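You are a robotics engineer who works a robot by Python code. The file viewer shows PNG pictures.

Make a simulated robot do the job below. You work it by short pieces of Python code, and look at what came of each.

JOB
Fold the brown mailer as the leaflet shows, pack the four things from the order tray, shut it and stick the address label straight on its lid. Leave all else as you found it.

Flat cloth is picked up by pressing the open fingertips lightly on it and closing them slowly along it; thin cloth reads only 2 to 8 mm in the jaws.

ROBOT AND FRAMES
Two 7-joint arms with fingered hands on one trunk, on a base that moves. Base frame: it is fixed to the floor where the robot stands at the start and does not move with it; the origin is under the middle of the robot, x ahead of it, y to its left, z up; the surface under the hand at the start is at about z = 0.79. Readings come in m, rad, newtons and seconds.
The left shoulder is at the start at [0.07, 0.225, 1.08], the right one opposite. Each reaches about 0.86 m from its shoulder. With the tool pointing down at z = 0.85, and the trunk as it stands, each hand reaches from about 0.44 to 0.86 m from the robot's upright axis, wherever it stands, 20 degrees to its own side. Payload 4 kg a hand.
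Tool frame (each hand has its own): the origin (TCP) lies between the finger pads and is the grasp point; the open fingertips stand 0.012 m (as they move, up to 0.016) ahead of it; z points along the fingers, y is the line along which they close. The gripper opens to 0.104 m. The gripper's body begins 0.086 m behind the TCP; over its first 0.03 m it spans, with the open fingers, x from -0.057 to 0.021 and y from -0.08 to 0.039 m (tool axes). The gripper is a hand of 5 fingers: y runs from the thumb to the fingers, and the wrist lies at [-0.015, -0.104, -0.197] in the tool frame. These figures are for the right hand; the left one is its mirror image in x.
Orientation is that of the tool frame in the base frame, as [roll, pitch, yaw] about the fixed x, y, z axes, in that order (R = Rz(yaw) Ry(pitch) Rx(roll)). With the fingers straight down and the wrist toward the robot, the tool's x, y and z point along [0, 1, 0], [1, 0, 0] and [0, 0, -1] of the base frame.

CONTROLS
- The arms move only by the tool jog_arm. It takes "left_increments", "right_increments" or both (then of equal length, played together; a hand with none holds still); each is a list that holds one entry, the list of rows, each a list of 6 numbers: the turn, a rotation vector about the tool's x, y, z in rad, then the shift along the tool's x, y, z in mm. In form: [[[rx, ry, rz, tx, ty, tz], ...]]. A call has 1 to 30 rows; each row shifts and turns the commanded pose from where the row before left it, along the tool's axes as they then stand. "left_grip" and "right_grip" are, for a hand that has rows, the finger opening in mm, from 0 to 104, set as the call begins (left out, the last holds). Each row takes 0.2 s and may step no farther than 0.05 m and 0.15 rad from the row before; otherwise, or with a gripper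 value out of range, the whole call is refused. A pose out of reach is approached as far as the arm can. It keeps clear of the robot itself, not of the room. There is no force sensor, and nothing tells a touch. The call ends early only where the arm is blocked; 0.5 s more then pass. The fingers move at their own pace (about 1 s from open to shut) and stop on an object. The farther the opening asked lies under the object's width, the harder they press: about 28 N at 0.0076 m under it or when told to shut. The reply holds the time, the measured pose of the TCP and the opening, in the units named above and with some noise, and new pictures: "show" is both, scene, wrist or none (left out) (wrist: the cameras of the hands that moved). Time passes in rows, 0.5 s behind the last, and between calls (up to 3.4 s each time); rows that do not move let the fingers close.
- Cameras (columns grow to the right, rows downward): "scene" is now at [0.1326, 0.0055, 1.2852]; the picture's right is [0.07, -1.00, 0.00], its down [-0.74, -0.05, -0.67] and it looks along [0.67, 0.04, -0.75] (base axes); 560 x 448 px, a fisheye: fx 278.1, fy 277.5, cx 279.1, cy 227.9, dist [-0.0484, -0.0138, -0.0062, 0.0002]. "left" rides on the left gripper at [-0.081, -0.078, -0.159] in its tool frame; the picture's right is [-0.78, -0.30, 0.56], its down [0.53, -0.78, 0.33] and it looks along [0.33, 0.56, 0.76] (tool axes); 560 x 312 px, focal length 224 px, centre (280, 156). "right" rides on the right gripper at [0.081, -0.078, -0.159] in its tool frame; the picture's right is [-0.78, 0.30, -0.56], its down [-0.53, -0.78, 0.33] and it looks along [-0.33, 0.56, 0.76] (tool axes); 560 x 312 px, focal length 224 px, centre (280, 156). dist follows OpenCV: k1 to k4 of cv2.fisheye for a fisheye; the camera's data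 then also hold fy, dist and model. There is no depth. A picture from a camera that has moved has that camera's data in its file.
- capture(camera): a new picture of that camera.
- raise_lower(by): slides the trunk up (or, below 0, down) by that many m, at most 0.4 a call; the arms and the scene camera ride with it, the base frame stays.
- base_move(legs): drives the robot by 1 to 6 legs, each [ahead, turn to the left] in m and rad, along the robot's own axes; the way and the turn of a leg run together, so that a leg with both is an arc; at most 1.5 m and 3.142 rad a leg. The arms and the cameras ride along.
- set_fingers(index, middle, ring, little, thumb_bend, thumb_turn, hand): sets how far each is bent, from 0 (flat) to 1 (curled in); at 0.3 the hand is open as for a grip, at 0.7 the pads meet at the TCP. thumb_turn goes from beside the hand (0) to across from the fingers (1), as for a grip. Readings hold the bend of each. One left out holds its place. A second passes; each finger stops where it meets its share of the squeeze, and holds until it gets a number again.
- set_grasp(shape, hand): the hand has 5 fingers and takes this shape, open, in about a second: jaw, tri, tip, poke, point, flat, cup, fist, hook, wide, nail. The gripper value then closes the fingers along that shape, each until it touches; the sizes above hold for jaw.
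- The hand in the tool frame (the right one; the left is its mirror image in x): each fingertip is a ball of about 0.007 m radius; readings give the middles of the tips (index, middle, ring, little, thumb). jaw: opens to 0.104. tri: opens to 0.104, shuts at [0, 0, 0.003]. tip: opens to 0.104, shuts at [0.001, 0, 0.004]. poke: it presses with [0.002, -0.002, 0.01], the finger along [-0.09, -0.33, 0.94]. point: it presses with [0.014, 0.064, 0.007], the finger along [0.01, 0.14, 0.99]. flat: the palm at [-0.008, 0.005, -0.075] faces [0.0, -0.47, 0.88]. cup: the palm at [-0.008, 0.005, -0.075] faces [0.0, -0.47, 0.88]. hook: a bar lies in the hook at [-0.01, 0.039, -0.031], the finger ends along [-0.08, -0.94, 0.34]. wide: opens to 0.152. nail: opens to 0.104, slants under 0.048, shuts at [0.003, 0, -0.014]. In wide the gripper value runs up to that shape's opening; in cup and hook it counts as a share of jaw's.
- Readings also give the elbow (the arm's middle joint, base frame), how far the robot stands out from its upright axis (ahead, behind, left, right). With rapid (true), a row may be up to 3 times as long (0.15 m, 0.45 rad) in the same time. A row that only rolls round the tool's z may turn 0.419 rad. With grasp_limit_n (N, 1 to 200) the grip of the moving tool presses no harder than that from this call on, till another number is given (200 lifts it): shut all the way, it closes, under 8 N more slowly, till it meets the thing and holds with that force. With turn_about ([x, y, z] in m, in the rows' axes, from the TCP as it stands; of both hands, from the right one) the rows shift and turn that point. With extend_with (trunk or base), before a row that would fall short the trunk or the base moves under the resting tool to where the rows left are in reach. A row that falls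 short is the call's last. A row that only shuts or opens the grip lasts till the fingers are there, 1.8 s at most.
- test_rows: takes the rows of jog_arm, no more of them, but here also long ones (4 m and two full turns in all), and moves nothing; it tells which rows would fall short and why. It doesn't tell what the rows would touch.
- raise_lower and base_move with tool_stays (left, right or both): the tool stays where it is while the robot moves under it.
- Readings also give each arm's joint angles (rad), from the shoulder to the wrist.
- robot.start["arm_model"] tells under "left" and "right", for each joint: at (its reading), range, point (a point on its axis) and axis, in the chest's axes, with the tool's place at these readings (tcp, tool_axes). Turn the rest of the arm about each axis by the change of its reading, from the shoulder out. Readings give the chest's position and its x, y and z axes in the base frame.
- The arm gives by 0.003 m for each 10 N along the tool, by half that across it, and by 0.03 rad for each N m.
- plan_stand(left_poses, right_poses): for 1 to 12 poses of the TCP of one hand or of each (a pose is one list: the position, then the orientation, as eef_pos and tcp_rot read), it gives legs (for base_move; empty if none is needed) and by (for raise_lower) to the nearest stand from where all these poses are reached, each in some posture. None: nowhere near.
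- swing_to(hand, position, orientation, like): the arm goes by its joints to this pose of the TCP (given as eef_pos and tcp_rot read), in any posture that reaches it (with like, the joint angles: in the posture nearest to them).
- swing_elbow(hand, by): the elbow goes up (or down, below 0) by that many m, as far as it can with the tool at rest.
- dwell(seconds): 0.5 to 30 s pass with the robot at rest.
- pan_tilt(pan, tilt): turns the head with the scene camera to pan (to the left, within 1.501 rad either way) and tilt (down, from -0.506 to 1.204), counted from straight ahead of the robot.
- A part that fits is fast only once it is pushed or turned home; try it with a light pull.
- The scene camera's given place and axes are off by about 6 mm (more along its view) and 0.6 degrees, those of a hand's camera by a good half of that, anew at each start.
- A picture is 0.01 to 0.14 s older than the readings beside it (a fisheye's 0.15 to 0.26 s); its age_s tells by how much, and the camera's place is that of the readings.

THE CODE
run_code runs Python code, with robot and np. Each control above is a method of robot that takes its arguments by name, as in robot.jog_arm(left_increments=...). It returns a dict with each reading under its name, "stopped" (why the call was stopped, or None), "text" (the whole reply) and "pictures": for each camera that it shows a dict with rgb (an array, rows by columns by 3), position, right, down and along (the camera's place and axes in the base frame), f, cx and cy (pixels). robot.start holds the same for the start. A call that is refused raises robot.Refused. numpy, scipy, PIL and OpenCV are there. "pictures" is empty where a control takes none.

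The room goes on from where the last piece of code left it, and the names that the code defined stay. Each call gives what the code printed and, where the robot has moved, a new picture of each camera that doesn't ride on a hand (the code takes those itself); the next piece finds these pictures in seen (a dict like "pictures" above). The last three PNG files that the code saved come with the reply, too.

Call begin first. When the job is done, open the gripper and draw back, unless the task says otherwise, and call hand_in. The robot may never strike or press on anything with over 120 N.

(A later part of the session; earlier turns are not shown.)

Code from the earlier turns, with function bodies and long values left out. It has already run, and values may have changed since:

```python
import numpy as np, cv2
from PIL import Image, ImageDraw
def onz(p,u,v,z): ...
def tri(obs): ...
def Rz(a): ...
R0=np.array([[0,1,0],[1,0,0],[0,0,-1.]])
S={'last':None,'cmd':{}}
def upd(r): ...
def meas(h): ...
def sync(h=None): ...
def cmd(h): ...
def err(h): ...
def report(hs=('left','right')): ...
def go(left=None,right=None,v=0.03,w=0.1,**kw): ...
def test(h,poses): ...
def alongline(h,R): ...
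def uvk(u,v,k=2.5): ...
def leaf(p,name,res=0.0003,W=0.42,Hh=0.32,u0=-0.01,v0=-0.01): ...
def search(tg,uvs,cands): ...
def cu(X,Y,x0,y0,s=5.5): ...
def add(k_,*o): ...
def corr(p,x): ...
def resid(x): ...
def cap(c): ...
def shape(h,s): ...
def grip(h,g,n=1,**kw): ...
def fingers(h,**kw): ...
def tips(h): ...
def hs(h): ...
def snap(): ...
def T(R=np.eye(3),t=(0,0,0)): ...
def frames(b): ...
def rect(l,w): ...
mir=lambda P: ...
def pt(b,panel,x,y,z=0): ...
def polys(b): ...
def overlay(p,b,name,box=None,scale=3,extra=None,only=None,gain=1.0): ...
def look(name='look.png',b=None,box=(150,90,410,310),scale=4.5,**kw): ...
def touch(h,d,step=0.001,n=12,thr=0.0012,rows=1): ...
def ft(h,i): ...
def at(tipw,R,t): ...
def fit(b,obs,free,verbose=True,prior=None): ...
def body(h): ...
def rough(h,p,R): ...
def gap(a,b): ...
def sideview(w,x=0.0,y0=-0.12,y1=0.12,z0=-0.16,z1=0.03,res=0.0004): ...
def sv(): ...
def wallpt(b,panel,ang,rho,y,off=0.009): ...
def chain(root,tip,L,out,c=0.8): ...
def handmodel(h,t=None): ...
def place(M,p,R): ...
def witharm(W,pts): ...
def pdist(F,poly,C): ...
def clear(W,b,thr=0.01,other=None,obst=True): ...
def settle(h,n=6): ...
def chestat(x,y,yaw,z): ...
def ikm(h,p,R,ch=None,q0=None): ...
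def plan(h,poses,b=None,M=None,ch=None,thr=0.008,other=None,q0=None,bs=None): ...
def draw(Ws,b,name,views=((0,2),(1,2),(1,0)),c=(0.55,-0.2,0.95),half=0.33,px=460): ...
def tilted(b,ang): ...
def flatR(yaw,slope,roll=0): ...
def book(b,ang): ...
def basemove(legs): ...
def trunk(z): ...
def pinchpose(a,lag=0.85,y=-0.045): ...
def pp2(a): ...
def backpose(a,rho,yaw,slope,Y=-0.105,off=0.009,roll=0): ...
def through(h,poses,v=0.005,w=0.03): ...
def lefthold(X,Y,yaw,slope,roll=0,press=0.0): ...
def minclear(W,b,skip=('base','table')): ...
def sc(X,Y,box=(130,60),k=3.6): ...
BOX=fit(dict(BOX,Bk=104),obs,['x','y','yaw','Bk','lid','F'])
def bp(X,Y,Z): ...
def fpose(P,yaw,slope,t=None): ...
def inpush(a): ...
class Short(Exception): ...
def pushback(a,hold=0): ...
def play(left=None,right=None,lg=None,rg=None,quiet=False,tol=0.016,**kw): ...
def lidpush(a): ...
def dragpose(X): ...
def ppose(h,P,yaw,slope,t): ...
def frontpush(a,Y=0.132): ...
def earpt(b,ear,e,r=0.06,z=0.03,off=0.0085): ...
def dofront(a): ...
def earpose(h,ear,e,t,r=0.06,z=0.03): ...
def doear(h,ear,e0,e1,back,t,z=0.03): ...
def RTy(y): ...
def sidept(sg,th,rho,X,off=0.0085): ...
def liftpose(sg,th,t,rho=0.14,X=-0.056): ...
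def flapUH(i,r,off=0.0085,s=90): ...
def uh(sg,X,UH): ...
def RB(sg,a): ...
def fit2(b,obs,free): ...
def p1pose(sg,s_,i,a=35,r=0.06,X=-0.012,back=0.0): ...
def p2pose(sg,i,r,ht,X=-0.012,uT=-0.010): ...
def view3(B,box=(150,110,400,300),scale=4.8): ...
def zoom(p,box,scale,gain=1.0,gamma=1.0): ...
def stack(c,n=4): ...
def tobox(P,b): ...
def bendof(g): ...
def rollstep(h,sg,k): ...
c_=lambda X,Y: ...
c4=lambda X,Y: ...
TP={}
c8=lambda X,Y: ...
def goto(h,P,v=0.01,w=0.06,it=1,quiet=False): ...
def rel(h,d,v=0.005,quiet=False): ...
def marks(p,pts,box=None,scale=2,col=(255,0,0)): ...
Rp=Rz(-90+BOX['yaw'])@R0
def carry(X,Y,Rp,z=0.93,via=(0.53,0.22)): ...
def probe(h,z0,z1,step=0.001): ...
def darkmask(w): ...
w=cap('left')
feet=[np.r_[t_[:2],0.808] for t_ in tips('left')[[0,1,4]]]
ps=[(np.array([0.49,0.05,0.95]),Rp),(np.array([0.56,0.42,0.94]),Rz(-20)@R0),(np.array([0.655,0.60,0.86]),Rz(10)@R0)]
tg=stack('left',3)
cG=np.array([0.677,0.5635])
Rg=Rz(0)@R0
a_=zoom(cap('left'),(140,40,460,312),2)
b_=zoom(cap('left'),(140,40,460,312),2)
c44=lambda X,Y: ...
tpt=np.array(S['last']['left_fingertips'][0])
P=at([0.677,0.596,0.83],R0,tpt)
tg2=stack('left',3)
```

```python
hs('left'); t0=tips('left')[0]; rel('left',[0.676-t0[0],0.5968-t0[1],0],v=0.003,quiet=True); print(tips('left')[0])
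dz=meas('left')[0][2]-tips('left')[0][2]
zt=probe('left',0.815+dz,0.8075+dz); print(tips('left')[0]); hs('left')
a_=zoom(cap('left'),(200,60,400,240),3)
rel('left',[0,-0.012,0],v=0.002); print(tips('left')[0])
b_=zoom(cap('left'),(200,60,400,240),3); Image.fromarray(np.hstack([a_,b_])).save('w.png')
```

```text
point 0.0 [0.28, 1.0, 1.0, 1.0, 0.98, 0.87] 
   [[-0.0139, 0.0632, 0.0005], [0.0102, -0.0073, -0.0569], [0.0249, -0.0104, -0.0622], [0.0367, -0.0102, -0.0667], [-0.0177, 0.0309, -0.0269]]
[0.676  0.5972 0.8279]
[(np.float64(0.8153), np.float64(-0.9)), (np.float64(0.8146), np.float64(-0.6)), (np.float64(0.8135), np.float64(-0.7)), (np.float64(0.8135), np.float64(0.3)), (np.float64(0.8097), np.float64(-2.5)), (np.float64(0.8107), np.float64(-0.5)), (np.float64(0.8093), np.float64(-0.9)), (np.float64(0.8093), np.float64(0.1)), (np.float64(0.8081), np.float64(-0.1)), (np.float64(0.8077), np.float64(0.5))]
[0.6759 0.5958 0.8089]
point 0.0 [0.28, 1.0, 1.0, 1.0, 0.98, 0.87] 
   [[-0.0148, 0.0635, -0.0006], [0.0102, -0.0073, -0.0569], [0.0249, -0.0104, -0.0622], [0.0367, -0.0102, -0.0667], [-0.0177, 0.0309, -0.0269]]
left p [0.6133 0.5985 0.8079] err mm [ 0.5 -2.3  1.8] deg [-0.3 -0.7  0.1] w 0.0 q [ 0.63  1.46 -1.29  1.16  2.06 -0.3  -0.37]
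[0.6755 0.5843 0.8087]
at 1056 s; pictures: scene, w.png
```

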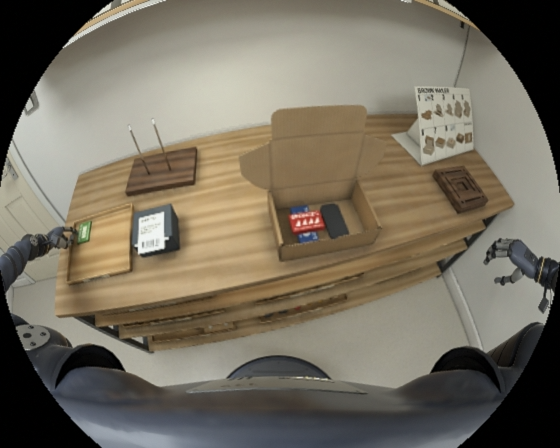

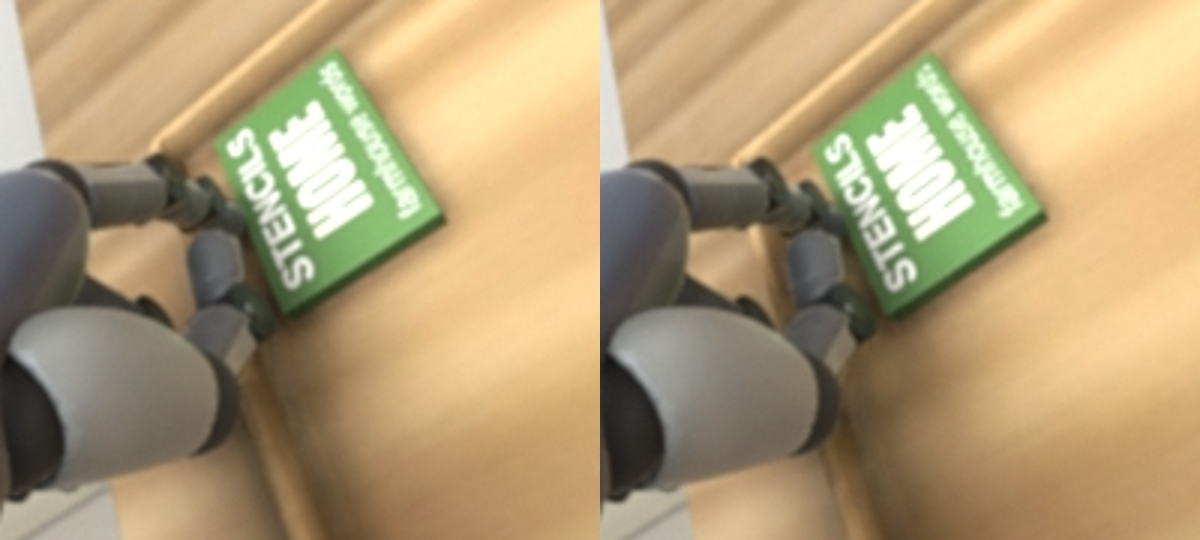

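```python
rel('left',[0.0,-0.002,-0.001],v=0.002,quiet=True)
rel('left',[-0.004,-0.045,0],v=0.004); print(tips('left')[0]); a_=zoom(cap('left'),(200,40,400,240),3)
rel('left',[-0.004,-0.04,0],v=0.004); print(tips('left')[0])
rel('left',[0,0.006,0.002],v=0.003,quiet=True); rel('left',[0,0.005,0.04],v=0.008)
tg=stack('left',3)
def greenquad(w,z):
    g=w['rgb'].astype(float); m=((g[...,1]>g[...,0]+18)&(g[...,1]>g[...,2]+18)).astype(np.uint8)
    import cv2
    m=cv2.morphologyEx(m,cv2.MORPH_CLOSE,np.ones((5,5),np.uint8)); n,lab,st,_=cv2.connectedComponentsWithStats(m); k=1+np.argmax(st[1:,4])
    vv,uu=np.nonzero(lab==k); P=np.array([onz(w,u,v,z)[:2] for u,v in zip(uu[::2],vv[::2])],np.float32)
    return cv2.minAreaRect(P*1000)
print(greenquad(tg,0.805))
Image.fromarray(np.hstack([a_,zoom(tg,(200,40,400,240),3)])).save('w.png')
```

```text
left p [0.6107 0.5509 0.8045] err mm [ 1.9 -2.9 -0.6] deg [-0.2 -0.1  0. ] w 0.096 q [ 0.7   1.48 -1.36  1.34  1.52 -0.27  0.19]
[0.674  0.5369 0.8041]
left p [0.6066 0.5113 0.8062] err mm [ 1.8 -2.5  1.1] deg [-0.1  0.   0. ] w 0.096 q [ 0.68  1.49 -1.34  1.48  1.1  -0.31  0.62]
[0.6699 0.4973 0.8057]
left p [0.6065 0.5231 0.8477] err mm [ 1.7 -1.7  0.6] deg [-0.2 -0.1  0. ] w 0.096 q [ 0.72  1.57 -1.3   1.53  1.27 -0.38  0.47]
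((679.352783203125, 464.781494140625), (80.34491729736328, 53.15155029296875), 14.077157974243164)
at 1065 s; pictures: scene, w.png
```

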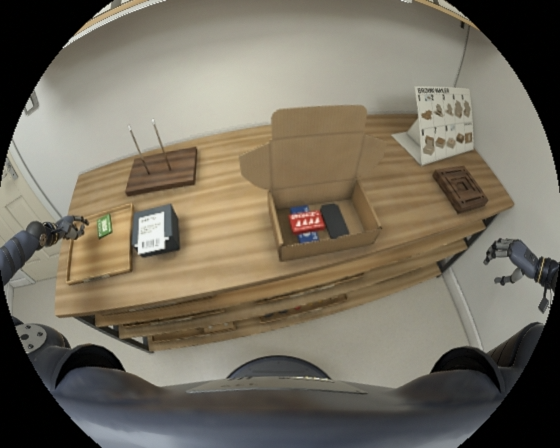

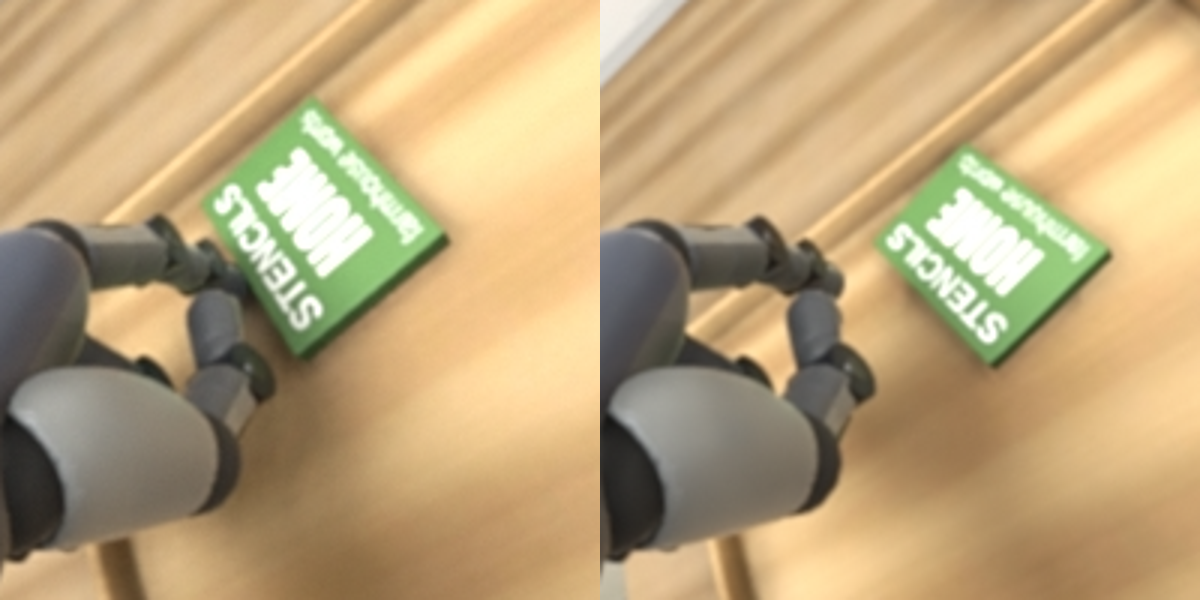

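```python
Rg=Rz(-76)@R0; cG=np.array([0.680,0.465])
ps=[(np.array([0.64,0.49,0.88]),Rz(-35)@R0),(np.r_[cG,0.86],Rg)]
t_=test('left',ps+[(np.r_[cG,0.806],Rg)]); print(t_)
play(left=through('left',ps[:1],v=0.015,w=0.08)); shape('left','tri'); grip('left',69,1)
play(left=through('left',ps[1:],v=0.015,w=0.08))
goto('left',(np.r_[cG,0.825],Rg),v=0.008)
w=stack('left',2); print(np.round(tips('left')[[0,1,4]],4))
feet=[np.r_[t_[:2],0.805] for t_ in tips('left')[[0,1,4]]]
cs=[np.r_[cG+(Rz(14)@np.array([a*0.039,b*0.0265,0]))[:2],0.805] for a in (1,-1) for b in (1,-1)]
Image.fromarray(marks(w,feet+cs,(180,80,400,290),5)).save('w.png')
```

```text
left hand would fall short: row 3 (row 3: the arm is stretched; short by 0.025 m and 0.0 rad; the last pose is in reach with the trunk moved by -0.05 m; with extend_with the robot looks for a place from which the rows are in reach)
left fingertips at the last pose, as now bent (base frame): [[0.682, 0.399, 0.807], [0.689, 0.473, 0.864], [0.702, 0.479, 0.869], [0.714, 0.482, 0.874], [0.671, 0.429, 0.834]]
left p [0.6408 0.4879 0.8807] err mm [ 0.8 -2.1  0.7] deg [ 0.1 -0.  -0.1] w 0.0 q [ 0.79  1.44 -1.14  1.27  2.09 -0.71 -0.86]
left p [0.6808 0.4621 0.8601] err mm [ 0.8 -2.9  0.1] deg [-0.4  0.3 -0.1] w 0.0709 q [ 1.07  0.93 -1.06  0.41  2.02 -1.44 -1.77]
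NOTE ['left hand out of reach, approached as far as the arm can: row 5 (row 5: joint 4 at its end (1 is at the shoulder); short by 0.007 m and 0.0 rad)']
left p [0.679  0.4637 0.8332] err mm [-1.  -1.3  8.2] deg [-0.2  0.3  0.1] w 0.0709 q [ 1.12  0.78 -1.16  0.09  2.08 -1.48 -1.94]
Traceback (most recent call last):
  File "code140", line 6, in <module>
    goto('left',(np.r_[cG,0.825],Rg),v=0.008)
    ~~~~^^^^^^^^^^^^^^^^^^^^^^^^^^^^^^^^^^^^^
  File "code122", line 2, in goto
    play(**{h:through(h,[P],v=v,w=w)},quiet=True)
    ~~~~^^^^^^^^^^^^^^^^^^^^^^^^^^^^^^^^^^^^^^^^^
Short: None[]
at 1073 s; pictures: scene
```

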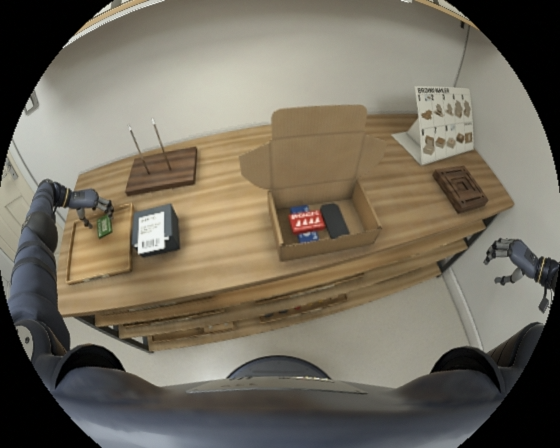

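```python
rel('left',[0,0,0.02],quiet=True)
r=upd(robot.raise_lower(by=-0.09,tool_stays='left')); print(r['stopped']); sync(); report()
print(test('left',[(np.r_[cG,0.85],Rg),(np.r_[cG,0.803],Rg)]))
goto('left',(np.r_[cG,0.825],Rg),v=0.008)
w=stack('left',2); print(np.round(tips('left')[[0,1,4]],4))
feet=[np.r_[t_[:2],0.805] for t_ in tips('left')[[0,1,4]]]
cs=[np.r_[cG+(Rz(14)@np.array([a*0.039,b*0.0265,0]))[:2],0.805] for a in (1,-1) for b in (1,-1)]
Image.fromarray(marks(w,feet+cs,(180,80,400,290),5)).save('w.png')
```

```text
None
left p [0.6785 0.4649 0.853 ] err mm [0. 0. 0.] deg [0. 0. 0.] w 0.0709 q [ 1.17  1.09 -1.12  0.68  2.03 -1.48 -1.58]
right p [ 0.1948 -0.5121  0.8715] err mm [0. 0. 0.] deg [0. 0. 0.] w 0.0462 q [ 1.45  2.11 -1.85  1.87  2.53 -0.78 -1.46]
every row is in reach
left fingertips at the last pose, as now bent (base frame): [[0.682, 0.421, 0.798], [0.699, 0.425, 0.798], [0.703, 0.477, 0.857], [0.713, 0.48, 0.863], [0.67, 0.504, 0.799]]
left at [0.68   0.4663 0.8233] miss mm [ 0.   1.3 -1.7]
[[0.6814 0.4235 0.8188]
 [0.6984 0.4276 0.8194]
 [0.6698 0.5071 0.8205]]
at 1078 s; pictures: scene, w.png
```

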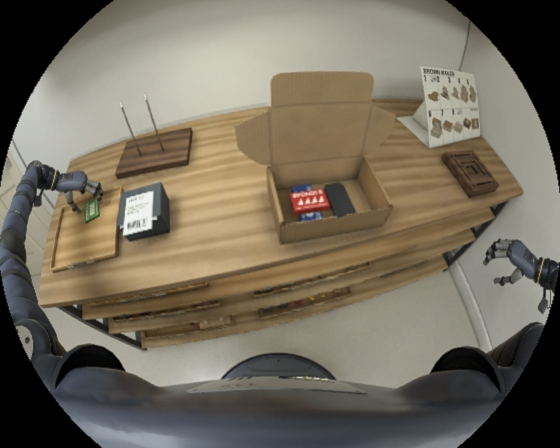

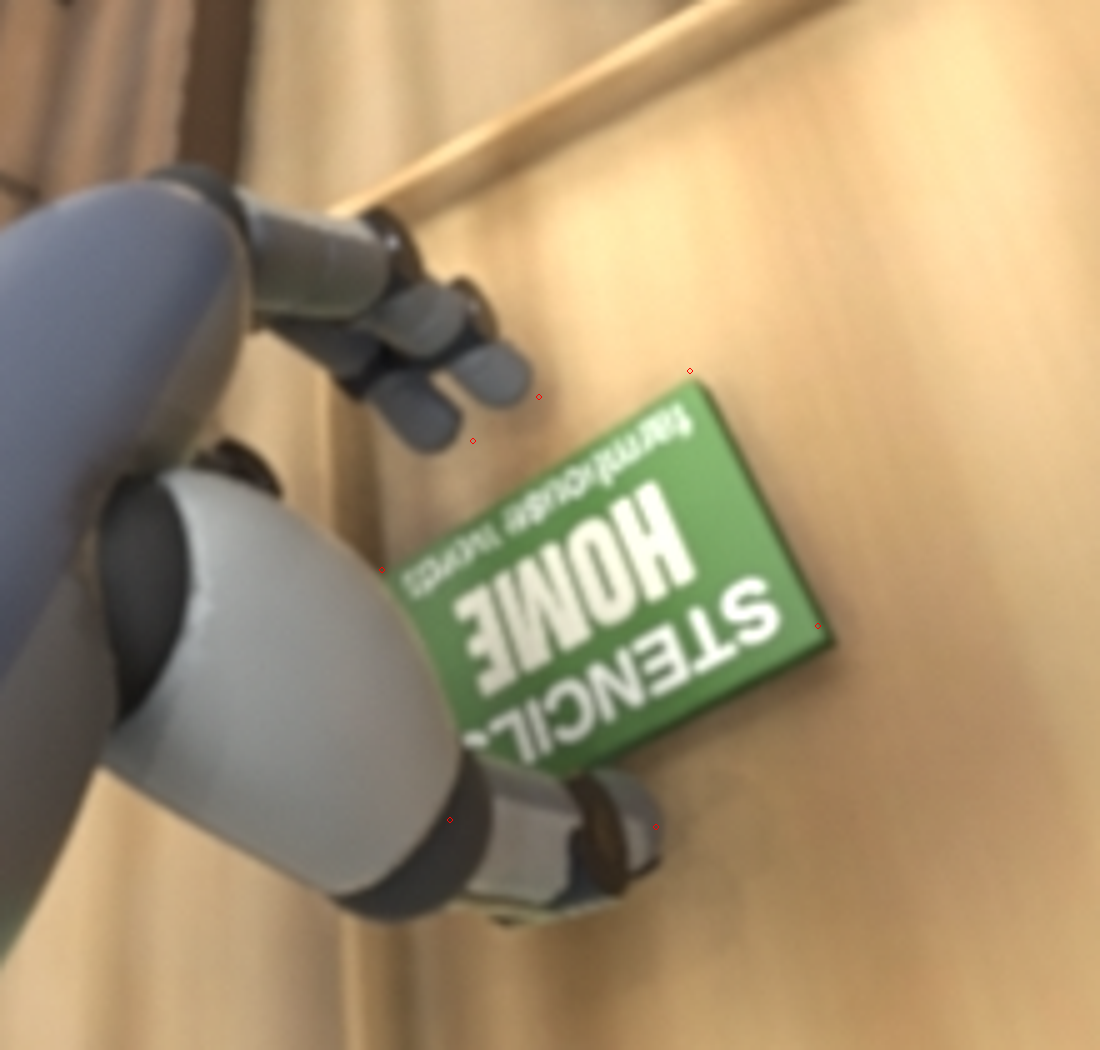

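```python
zt=probe('left',0.812,0.803)
rel('left',[0,0,0.0016],quiet=True)
grip('left',0,1,grasp_limit_n=7); upd(robot.dwell(seconds=0.7)); hs('left'); print(np.round(tips('left')[[0,1,4]],4)); Gz=meas('left')[0][2]
a_=zoom(cap('left'),(180,90,400,290),2.8)
rel('left',[0,0,0.016],v=0.003); upd(robot.dwell(seconds=2)); hs('left')
b_=zoom(cap('left'),(180,90,400,290),2.8); Image.fromarray(np.hstack([a_,b_])).save('w.png')
```

```text
[(np.float64(0.8118), np.float64(1.1)), (np.float64(0.8107), np.float64(1.0)), (np.float64(0.8107), np.float64(2.0)), (np.float64(0.808), np.float64(0.3)), (np.float64(0.8075), np.float64(0.8)), (np.float64(0.8077), np.float64(2.0)), (np.float64(0.8079), np.float64(3.2))]
tri 0.0496 [0.53, 0.52, 0.98, 0.99, 0.5, 1.0] 
   [[-0.0091, 0.0301, 0.0045], [0.008, 0.03, 0.0044], [0.0239, -0.0073, -0.0597], [0.0356, -0.0086, -0.066], [-0.0004, -0.0348, 0.003]]
[[0.6785 0.4341 0.8028]
 [0.6951 0.4384 0.803 ]
 [0.6712 0.4992 0.8044]]
left p [0.6807 0.4651 0.8221] err mm [ 1.2 -1.4 -1.7] deg [ 0.2 -0.2  0.1] w 0.0493 q [ 1.11  1.05 -1.09  0.63  2.03 -1.44 -1.63]
tri 0.0493 [0.53, 0.52, 1.0, 1.0, 0.5, 1.0] 
   [[-0.0091, 0.0301, 0.0045], [0.008, 0.03, 0.0044], [0.0251, -0.0047, -0.0655], [0.0377, -0.0048, -0.0713], [-0.0004, -0.0348, 0.003]]
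at 1089 s; pictures: scene, w.png
```

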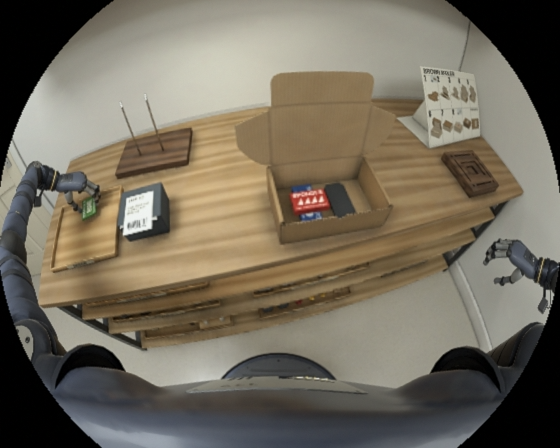

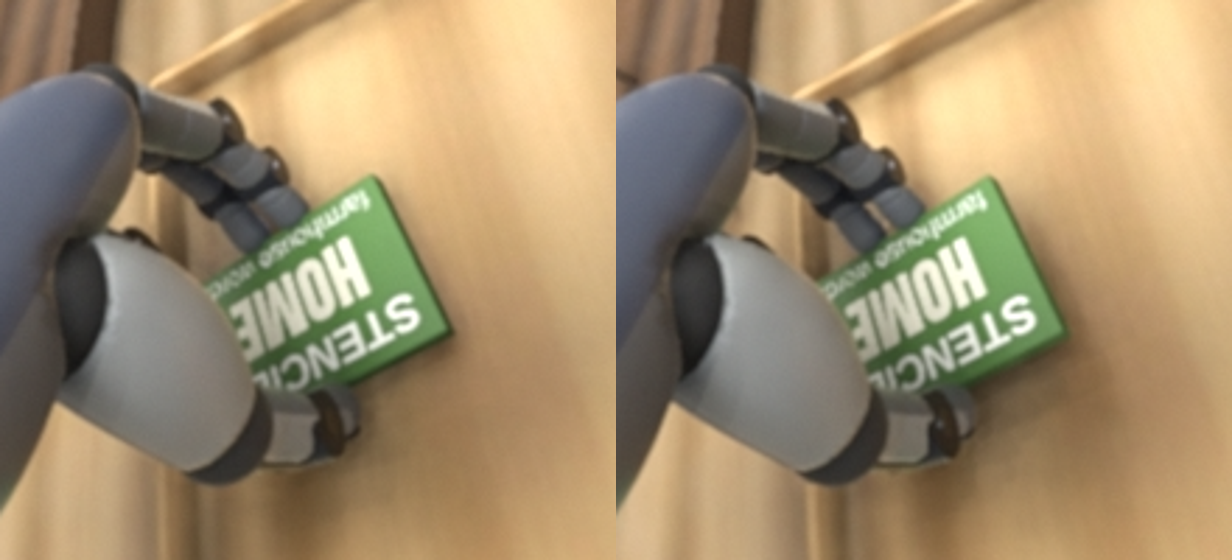

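```python
p,R=cmd('left'); tgt=bp(0.008,-0.049,0)
ps=[(np.r_[p[:2]-[0.01,0],0.905],R),(np.array([0.55,0.42,0.92]),R),(np.array([0.50,0.10,0.92]),Rz(-85)@R0),(np.r_[tgt[:2],0.915],Rp)]
plan('left',ps+[(np.r_[tgt[:2],0.812],Rp)],thr=0.012); t_=test('left',ps+[(np.r_[tgt[:2],0.808],Rp)]); print(t_)
play(left=through('left',ps,v=0.013,w=0.04)); print(S['last']['left_gripper_width'])
goto('left',(np.r_[tgt[:2],0.835],Rp),v=0.008)
w=cap('left'); Image.fromarray(zoom(w,(140,40,460,312),3.4)).save('w.png'); overlay(cap('scene'),BOX,'look.png',(225,60,425,250),5.5)
```

```text
0 [0.67  0.466 0.905] ik 0.0 [ 1.23  1.16 -1.08  0.8   2.   -1.54 -1.47] []
1 [0.55 0.42 0.92] ik 0.0 [ 1.    1.61 -1.09  1.58  2.2  -1.23 -1.23] []
2 [0.5  0.1  0.92] ik 0.0 [ 1.12  1.04 -1.09  2.05  1.6  -1.13 -0.32] []
3 [ 0.521 -0.241  0.915] ik 0.0 [ 1.32 -0.01 -1.25  1.14  1.4  -1.13 -0.31] []
4 [ 0.521 -0.241  0.812] ik 0.0 [ 1.17 -0.03 -1.31  1.05  1.34 -0.99 -0.42] [(10.0, 'indextip', 'table'), (10.1, 'middletip', 'table'), (11.0, 'thumbtip', 'table')]
every row is in reach
left fingertips at the last pose, as now bent (base frame): [[0.511, -0.272, 0.802], [0.528, -0.273, 0.803], [0.546, -0.239, 0.873], [0.558, -0.24, 0.878], [0.523, -0.208, 0.804]]
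left p [ 0.5211 -0.2433  0.9139] err mm [-0.3 -1.8 -1.1] deg [-0.2 -0.2  0.3] w 0.0 q [ 1.34 -0.   -1.28  1.15  1.42 -1.11 -0.3 ]
0.0
left at [ 0.5227 -0.2421  0.8347] miss mm [ 1.3 -0.6 -0.3]
at 1108 s; pictures: scene, w.png, look.png
```

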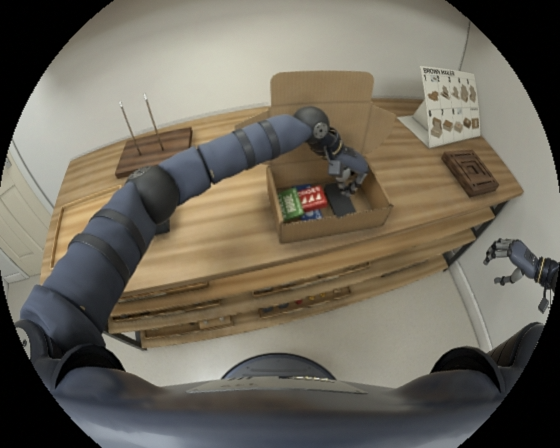

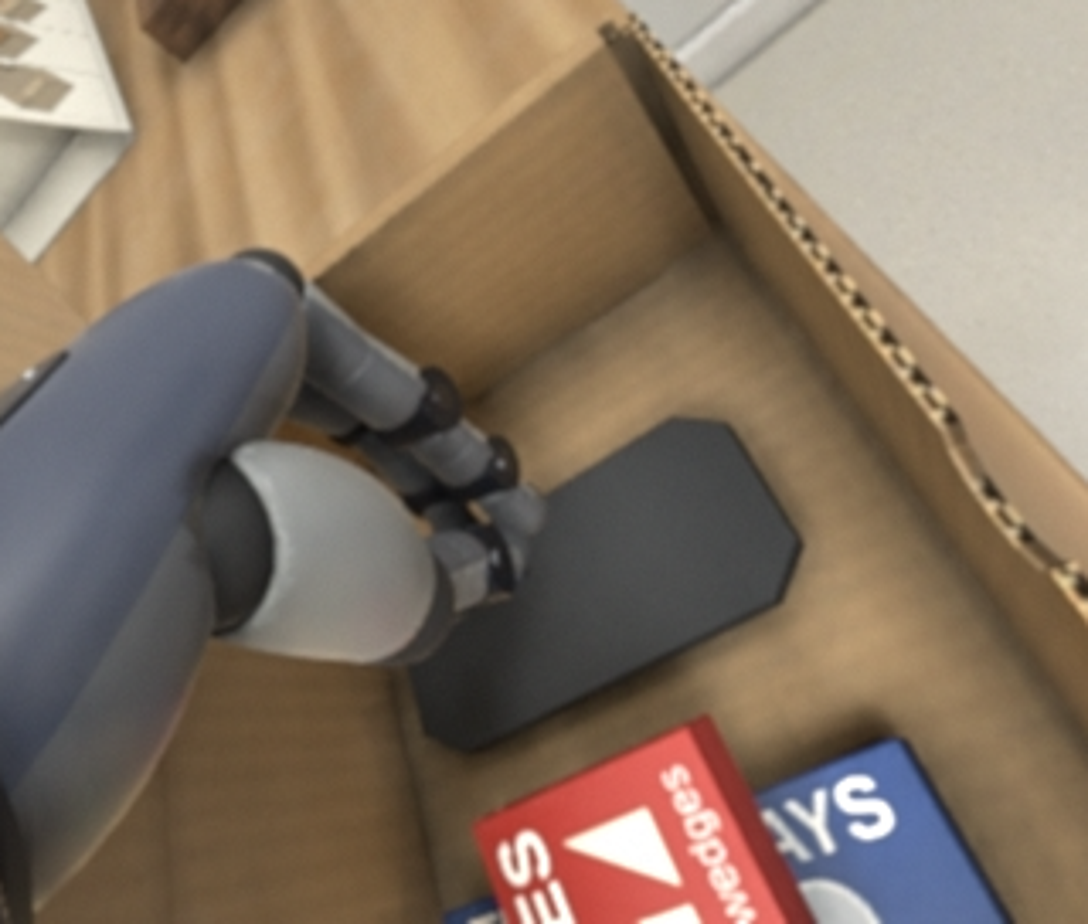

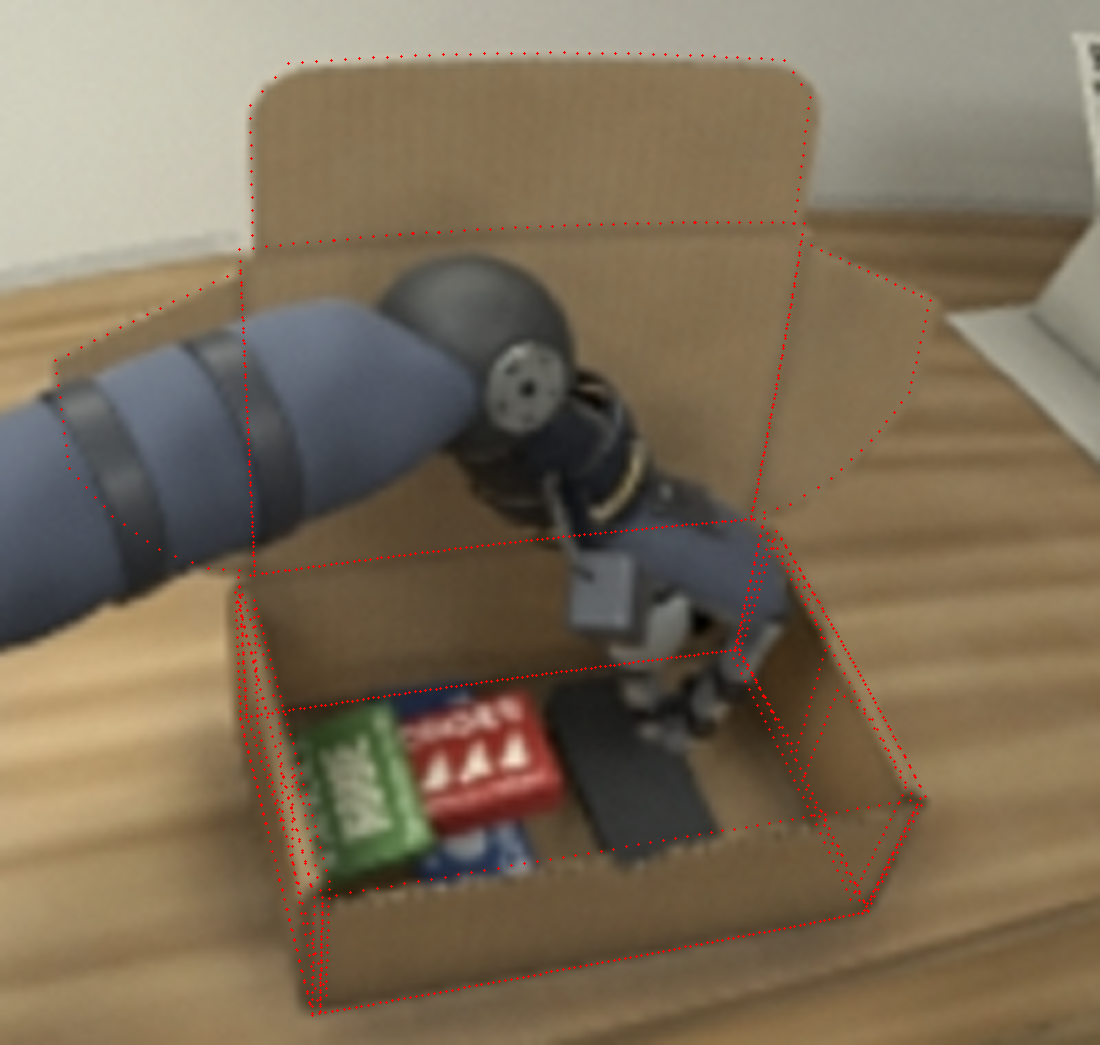

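```python
rel('left',[0,0,0.10],v=0.012,quiet=True)
P=(bp(-0.005,0.085,0.125),Rp); plan('left',[P]); go(left=P,v=0.015,lg=104)
g1=stack('left',3)
P2=(bp(-0.005,0.16,0.13),Rp); go(left=P2,v=0.015); g2=stack('left',3)
Image.fromarray(zoom(g1,(200,60,480,312),4)).save('z1.png'); Image.fromarray(zoom(g2,(200,60,480,312),4)).save('z2.png')
s=stack('scene',3); Image.fromarray(zoom(s,(255,140,400,250),8)).save('look.png')
```

```text
0 [ 0.515 -0.107  0.916] ik 0.0 [ 1.27  0.41 -1.25  1.63  1.45 -1.15 -0.24] []
left p [ 0.5154 -0.1099  0.9154] err mm [ 0.7 -2.9 -1.1] deg [-0.3 -0.2  0.3] w 0.1041 q [ 1.26  0.4  -1.22  1.62  1.43 -1.16 -0.24]
left p [ 0.5183 -0.0349  0.9213] err mm [ 0.1 -2.8 -0.2] deg [-0.3 -0.3  0.3] w 0.1041 q [ 1.24  0.61 -1.19  1.78  1.52 -1.18 -0.3 ]
at 1114 s; pictures: scene, z1.png, z2.png, look.png
```

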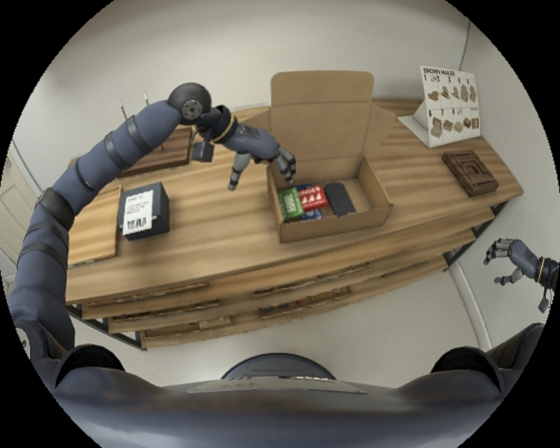

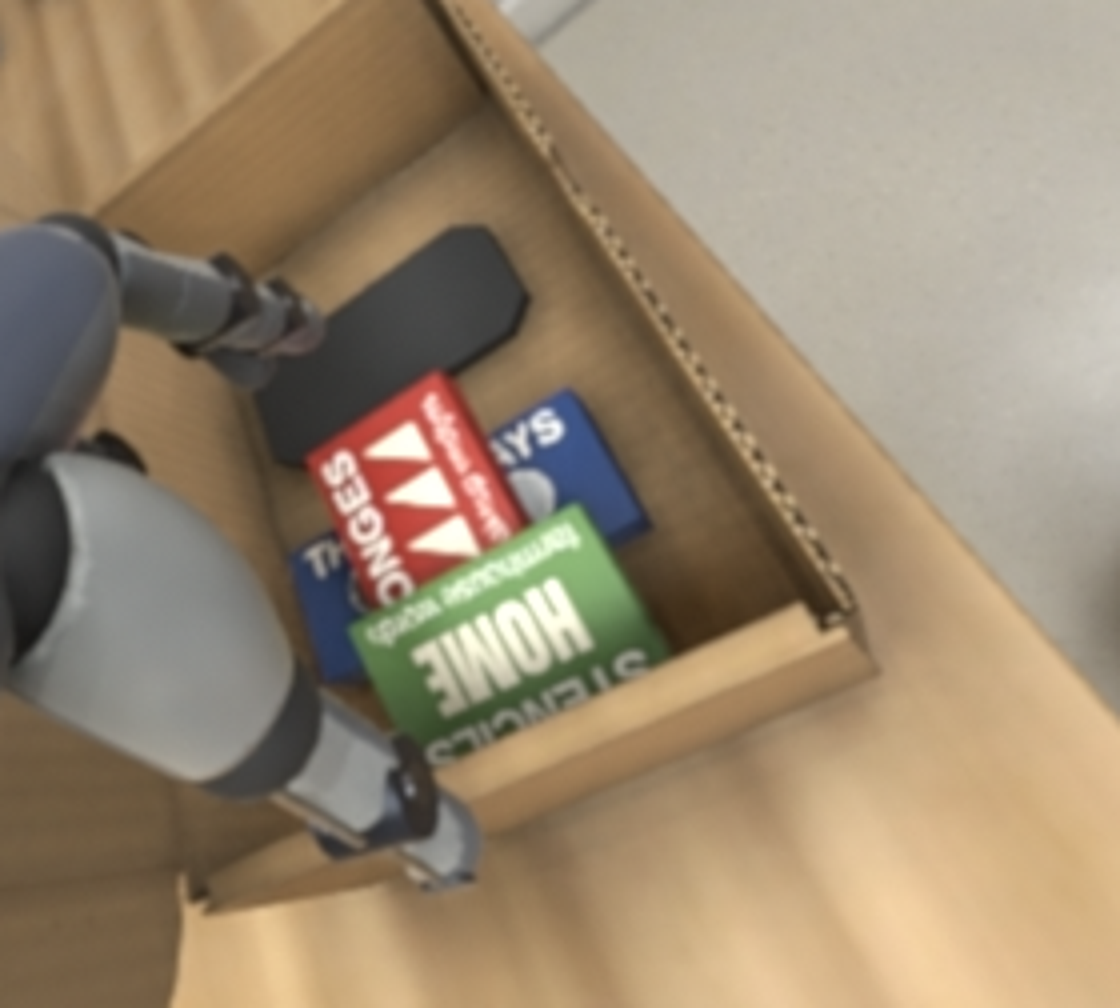

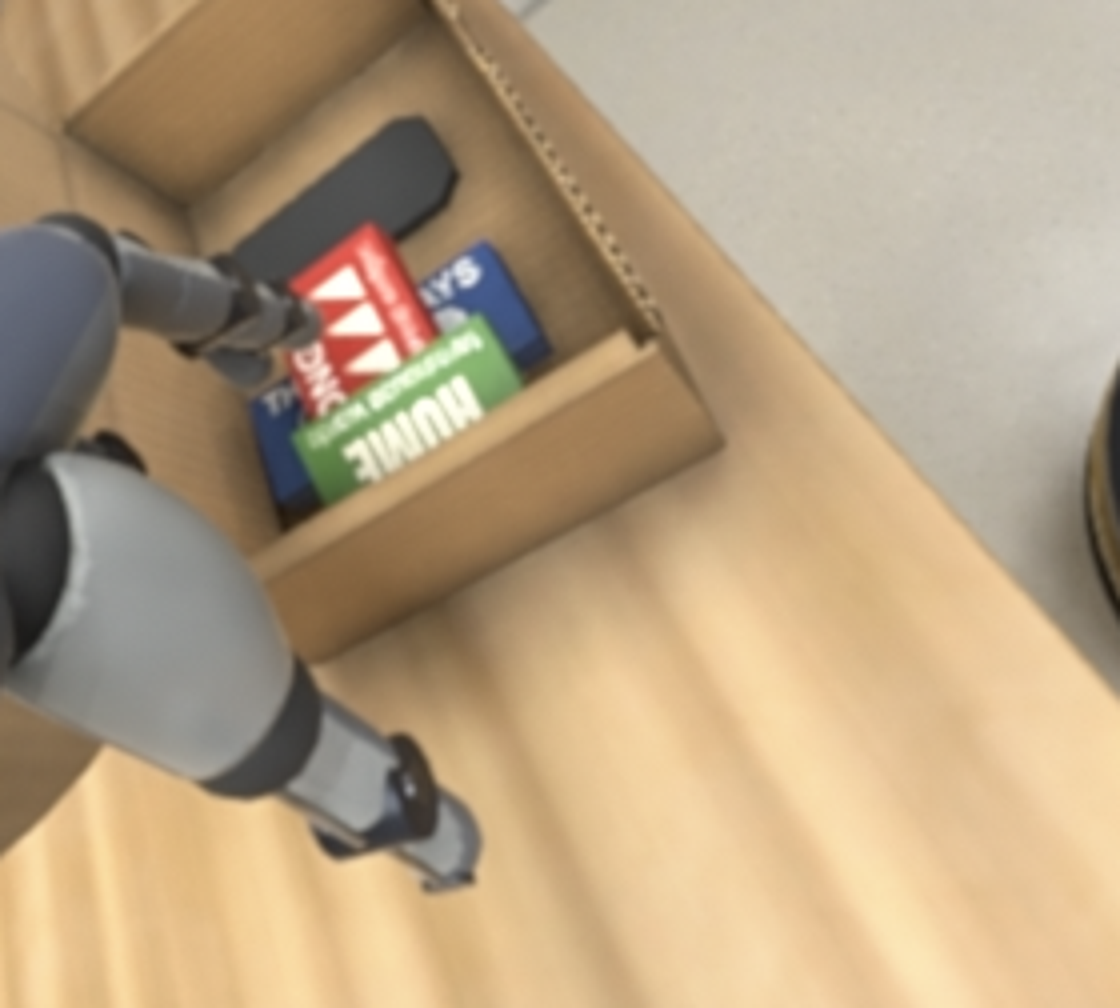

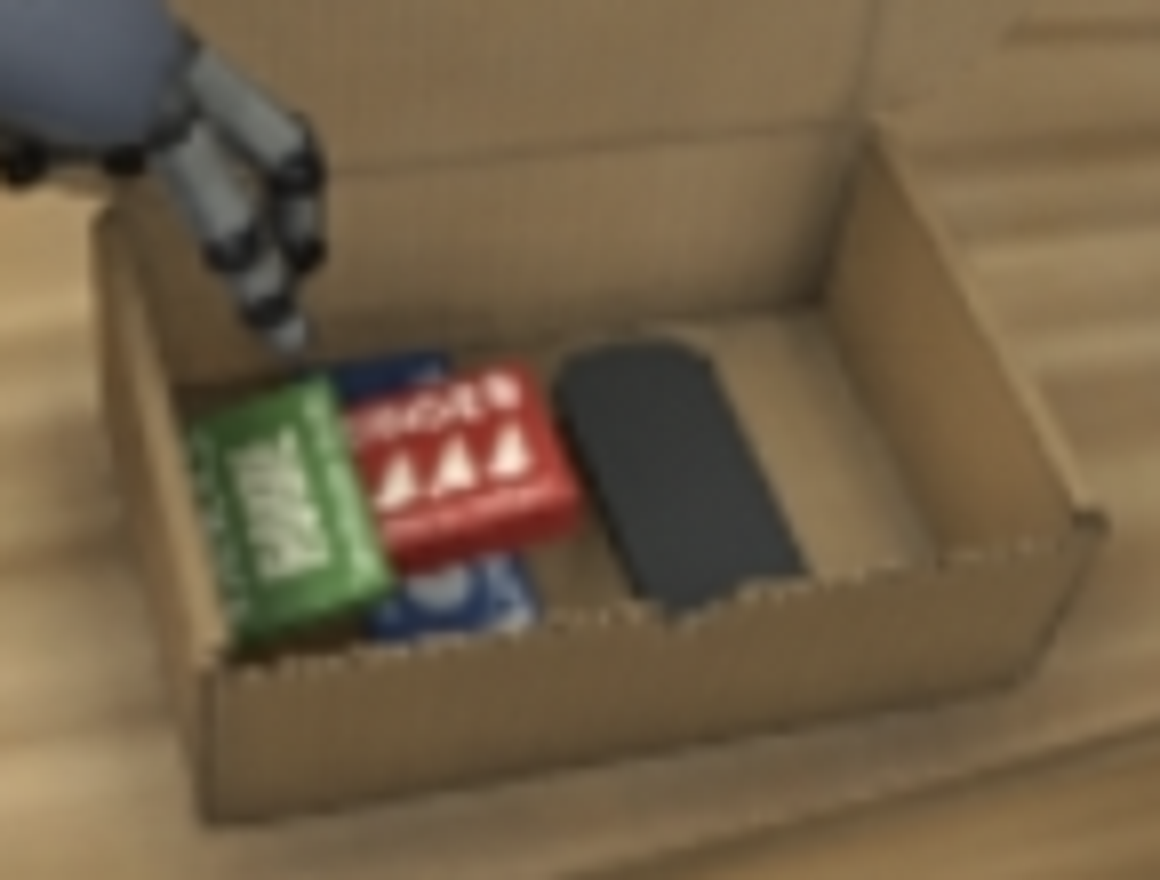

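```python
cg=lambda X,Y: cu(X,Y,200,60,4); cs_=lambda X,Y: cu(X,Y,255,140,8)
GP={}
for k,o in dict(gRN=[(g1,*cg(578,503)),(g2,*cg(478,314)),(s,*cs_(393,578))],gRF=[(g1,*cg(350,625)),(g2,*cg(292,432)),(s,*cs_(328,378))],rRN=[(g1,*cg(440,371)),(g2,*cg(368,221)),(s,*cs_(577,490))],rRF=[(g1,*cg(305,460)),(s,*cs_(527,360))],bRN=[(g1,*cg(566,391)),(g2,*cg(486,240))],bLN=[(g1,*cg(643,520)),(g2,*cg(545,351))],wallN=[(g1,*cg(803,600)),(g2,*cg(623,329))]).items():
    t_=tri(o); GP[k]=t_[0]; print(k,np.round(tobox(t_[0],BOX),4),np.round(t_[1],4))
# left edge: along scene rays at 0.053 from the right corners
for k,q in (('gRN',(236,642)),('gRF',(190,412))):
    for z in (0.805,0.81,0.815,0.82,0.825,0.83):
        P=onz(s,*cs_(*q),z); print(k,z,np.round(tobox(P,BOX),4),round(np.linalg.norm(P-GP[k]),4))
for z in (0.815,0.82,0.825,0.83): print(z,np.round(tobox(onz(g1,*cg(672,655),z),BOX),4),np.round(tobox(onz(g1,*cg(400,730),z),BOX),4))
```

```text
gRN [-0.0411  0.0707  0.0482] [0.0007 0.0021 0.0021]
gRF [0.0376 0.0688 0.0463] [0.0005 0.0009 0.0006]
rRN [-0.0219  0.011   0.0498] [0.001  0.0013 0.002 ]
rRF [0.0357 0.0072 0.044 ] [0.0007 0.0007]
bRN [-0.0492  0.019   0.0085] [0.0012 0.0012]
bLN [-0.0462  0.0626 -0.0131] [0. 0.]
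wallN [-0.0784  0.1223  0.0784] [0.0002 0.0002]
gRN 0.805 [-0.0278  0.1105  0.0135] 0.0545
gRN 0.81 [-0.0313  0.1113  0.0185] 0.0513
gRN 0.815 [-0.0347  0.1122  0.0235] 0.0487
gRN 0.82 [-0.0381  0.113   0.0285] 0.0468
gRN 0.825 [-0.0415  0.1138  0.0335] 0.0456
gRN 0.83 [-0.045   0.1147  0.0385] 0.0452
gRF 0.805 [0.0612 0.1059 0.0135] 0.0548
gRF 0.81 [0.057  0.1067 0.0185] 0.0508
gRF 0.815 [0.0527 0.1076 0.0235] 0.0475
gRF 0.82 [0.0484 0.1085 0.0285] 0.0448
gRF 0.825 [0.0441 0.1094 0.0335] 0.043
gRF 0.83 [0.0399 0.1102 0.0385] 0.0422
0.815 [-0.0402  0.1106  0.0235] [0.0446 0.0968 0.0235]
0.82 [-0.0411  0.1116  0.0285] [0.0421 0.098  0.0285]
0.825 [-0.042   0.1126  0.0335] [0.0395 0.0992 0.0335]
0.83 [-0.0429  0.1135  0.0385] [0.037  0.1004 0.0385]
at 1114 s; pictures: none, as the robot has not moved
```

```python
go(left=(np.array([0.45,0.16,0.96]),Rz(-80)@R0),v=0.02)
r=upd(robot.raise_lower(by=0.09)); sync(); report()
Rq=Rz(BOX['yaw'])@R0
ps=[(np.array([0.40,-0.30,0.98]),Rz(15)@R0),(bp(-0.005,0.02,0.16),Rq)]
plan('right',ps); print(test('right',ps))
play(right=through('right',ps,v=0.025,w=0.08))
shape('right','tip'); grip('right',96,1); hs('right')
h1=stack('right',3)
go(right=(bp(-0.005,0.088,0.11),Rq),v=0.01); h2=stack('right',3)
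Image.fromarray(zoom(h1,(100,60,380,312),4,1.3,0.8)).save('z1.png'); Image.fromarray(zoom(h2,(100,60,380,312),4,1.3,0.8)).save('z2.png')
```

```text
left p [0.45   0.1574 0.9591] err mm [ 0.  -2.6 -0.9] deg [-0.  -0.1 -0.1] w 0.1041 q [ 1.15  1.32 -1.02  2.28  1.72 -1.11 -0.23]
left p [0.45   0.156  1.0479] err mm [0. 0. 0.] deg [0. 0. 0.] w 0.1041 q [ 1.16  1.32 -1.03  2.28  1.73 -1.11 -0.23]
right p [ 0.1949 -0.5129  0.9601] err mm [0. 0. 0.] deg [0. 0. 0.] w 0.0462 q [ 1.49  2.12 -1.85  1.87  2.49 -0.8  -1.42]
0 [ 0.4  -0.3   0.98] ik 0.0 [ 0.89  1.31 -0.98  2.24  1.14 -1.02  0.43] []
1 [ 0.512 -0.172  0.952] ik 0.0 [ 0.99  0.64 -1.11  2.    0.65 -1.45  0.96] []
every row is in reach
right fingertips at the last pose, as now bent (base frame): [[0.542, -0.166, 0.948], [0.541, -0.183, 0.948], [0.54, -0.2, 0.952], [0.543, -0.214, 0.964], [0.481, -0.169, 0.949]]
right p [ 0.5127 -0.1704  0.9524] err mm [1.  1.6 0.9] deg [-0.1  0.2  0.1] w 0.0462 q [ 1.07  0.67 -1.22  1.99  0.68 -1.4   1.02]
tip 0.0935 [0.33, 0.93, 0.95, 0.96, 0.34, 0.98] 
   [[-0.0004, 0.0541, 0.003], [-0.0089, -0.0035, -0.0473], [-0.0239, -0.0069, -0.0554], [-0.036, -0.0089, -0.0619], [-0.0004, -0.0574, 0.0016]]
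right p [ 0.5148 -0.1025  0.9004] err mm [-0.1  1.5 -1.1] deg [0.  0.2 0.1] w 0.0935 q [ 1.01  0.48 -1.32  1.91  0.52 -1.42  1.13]
at 1127 s; pictures: scene, z1.png, z2.png
```

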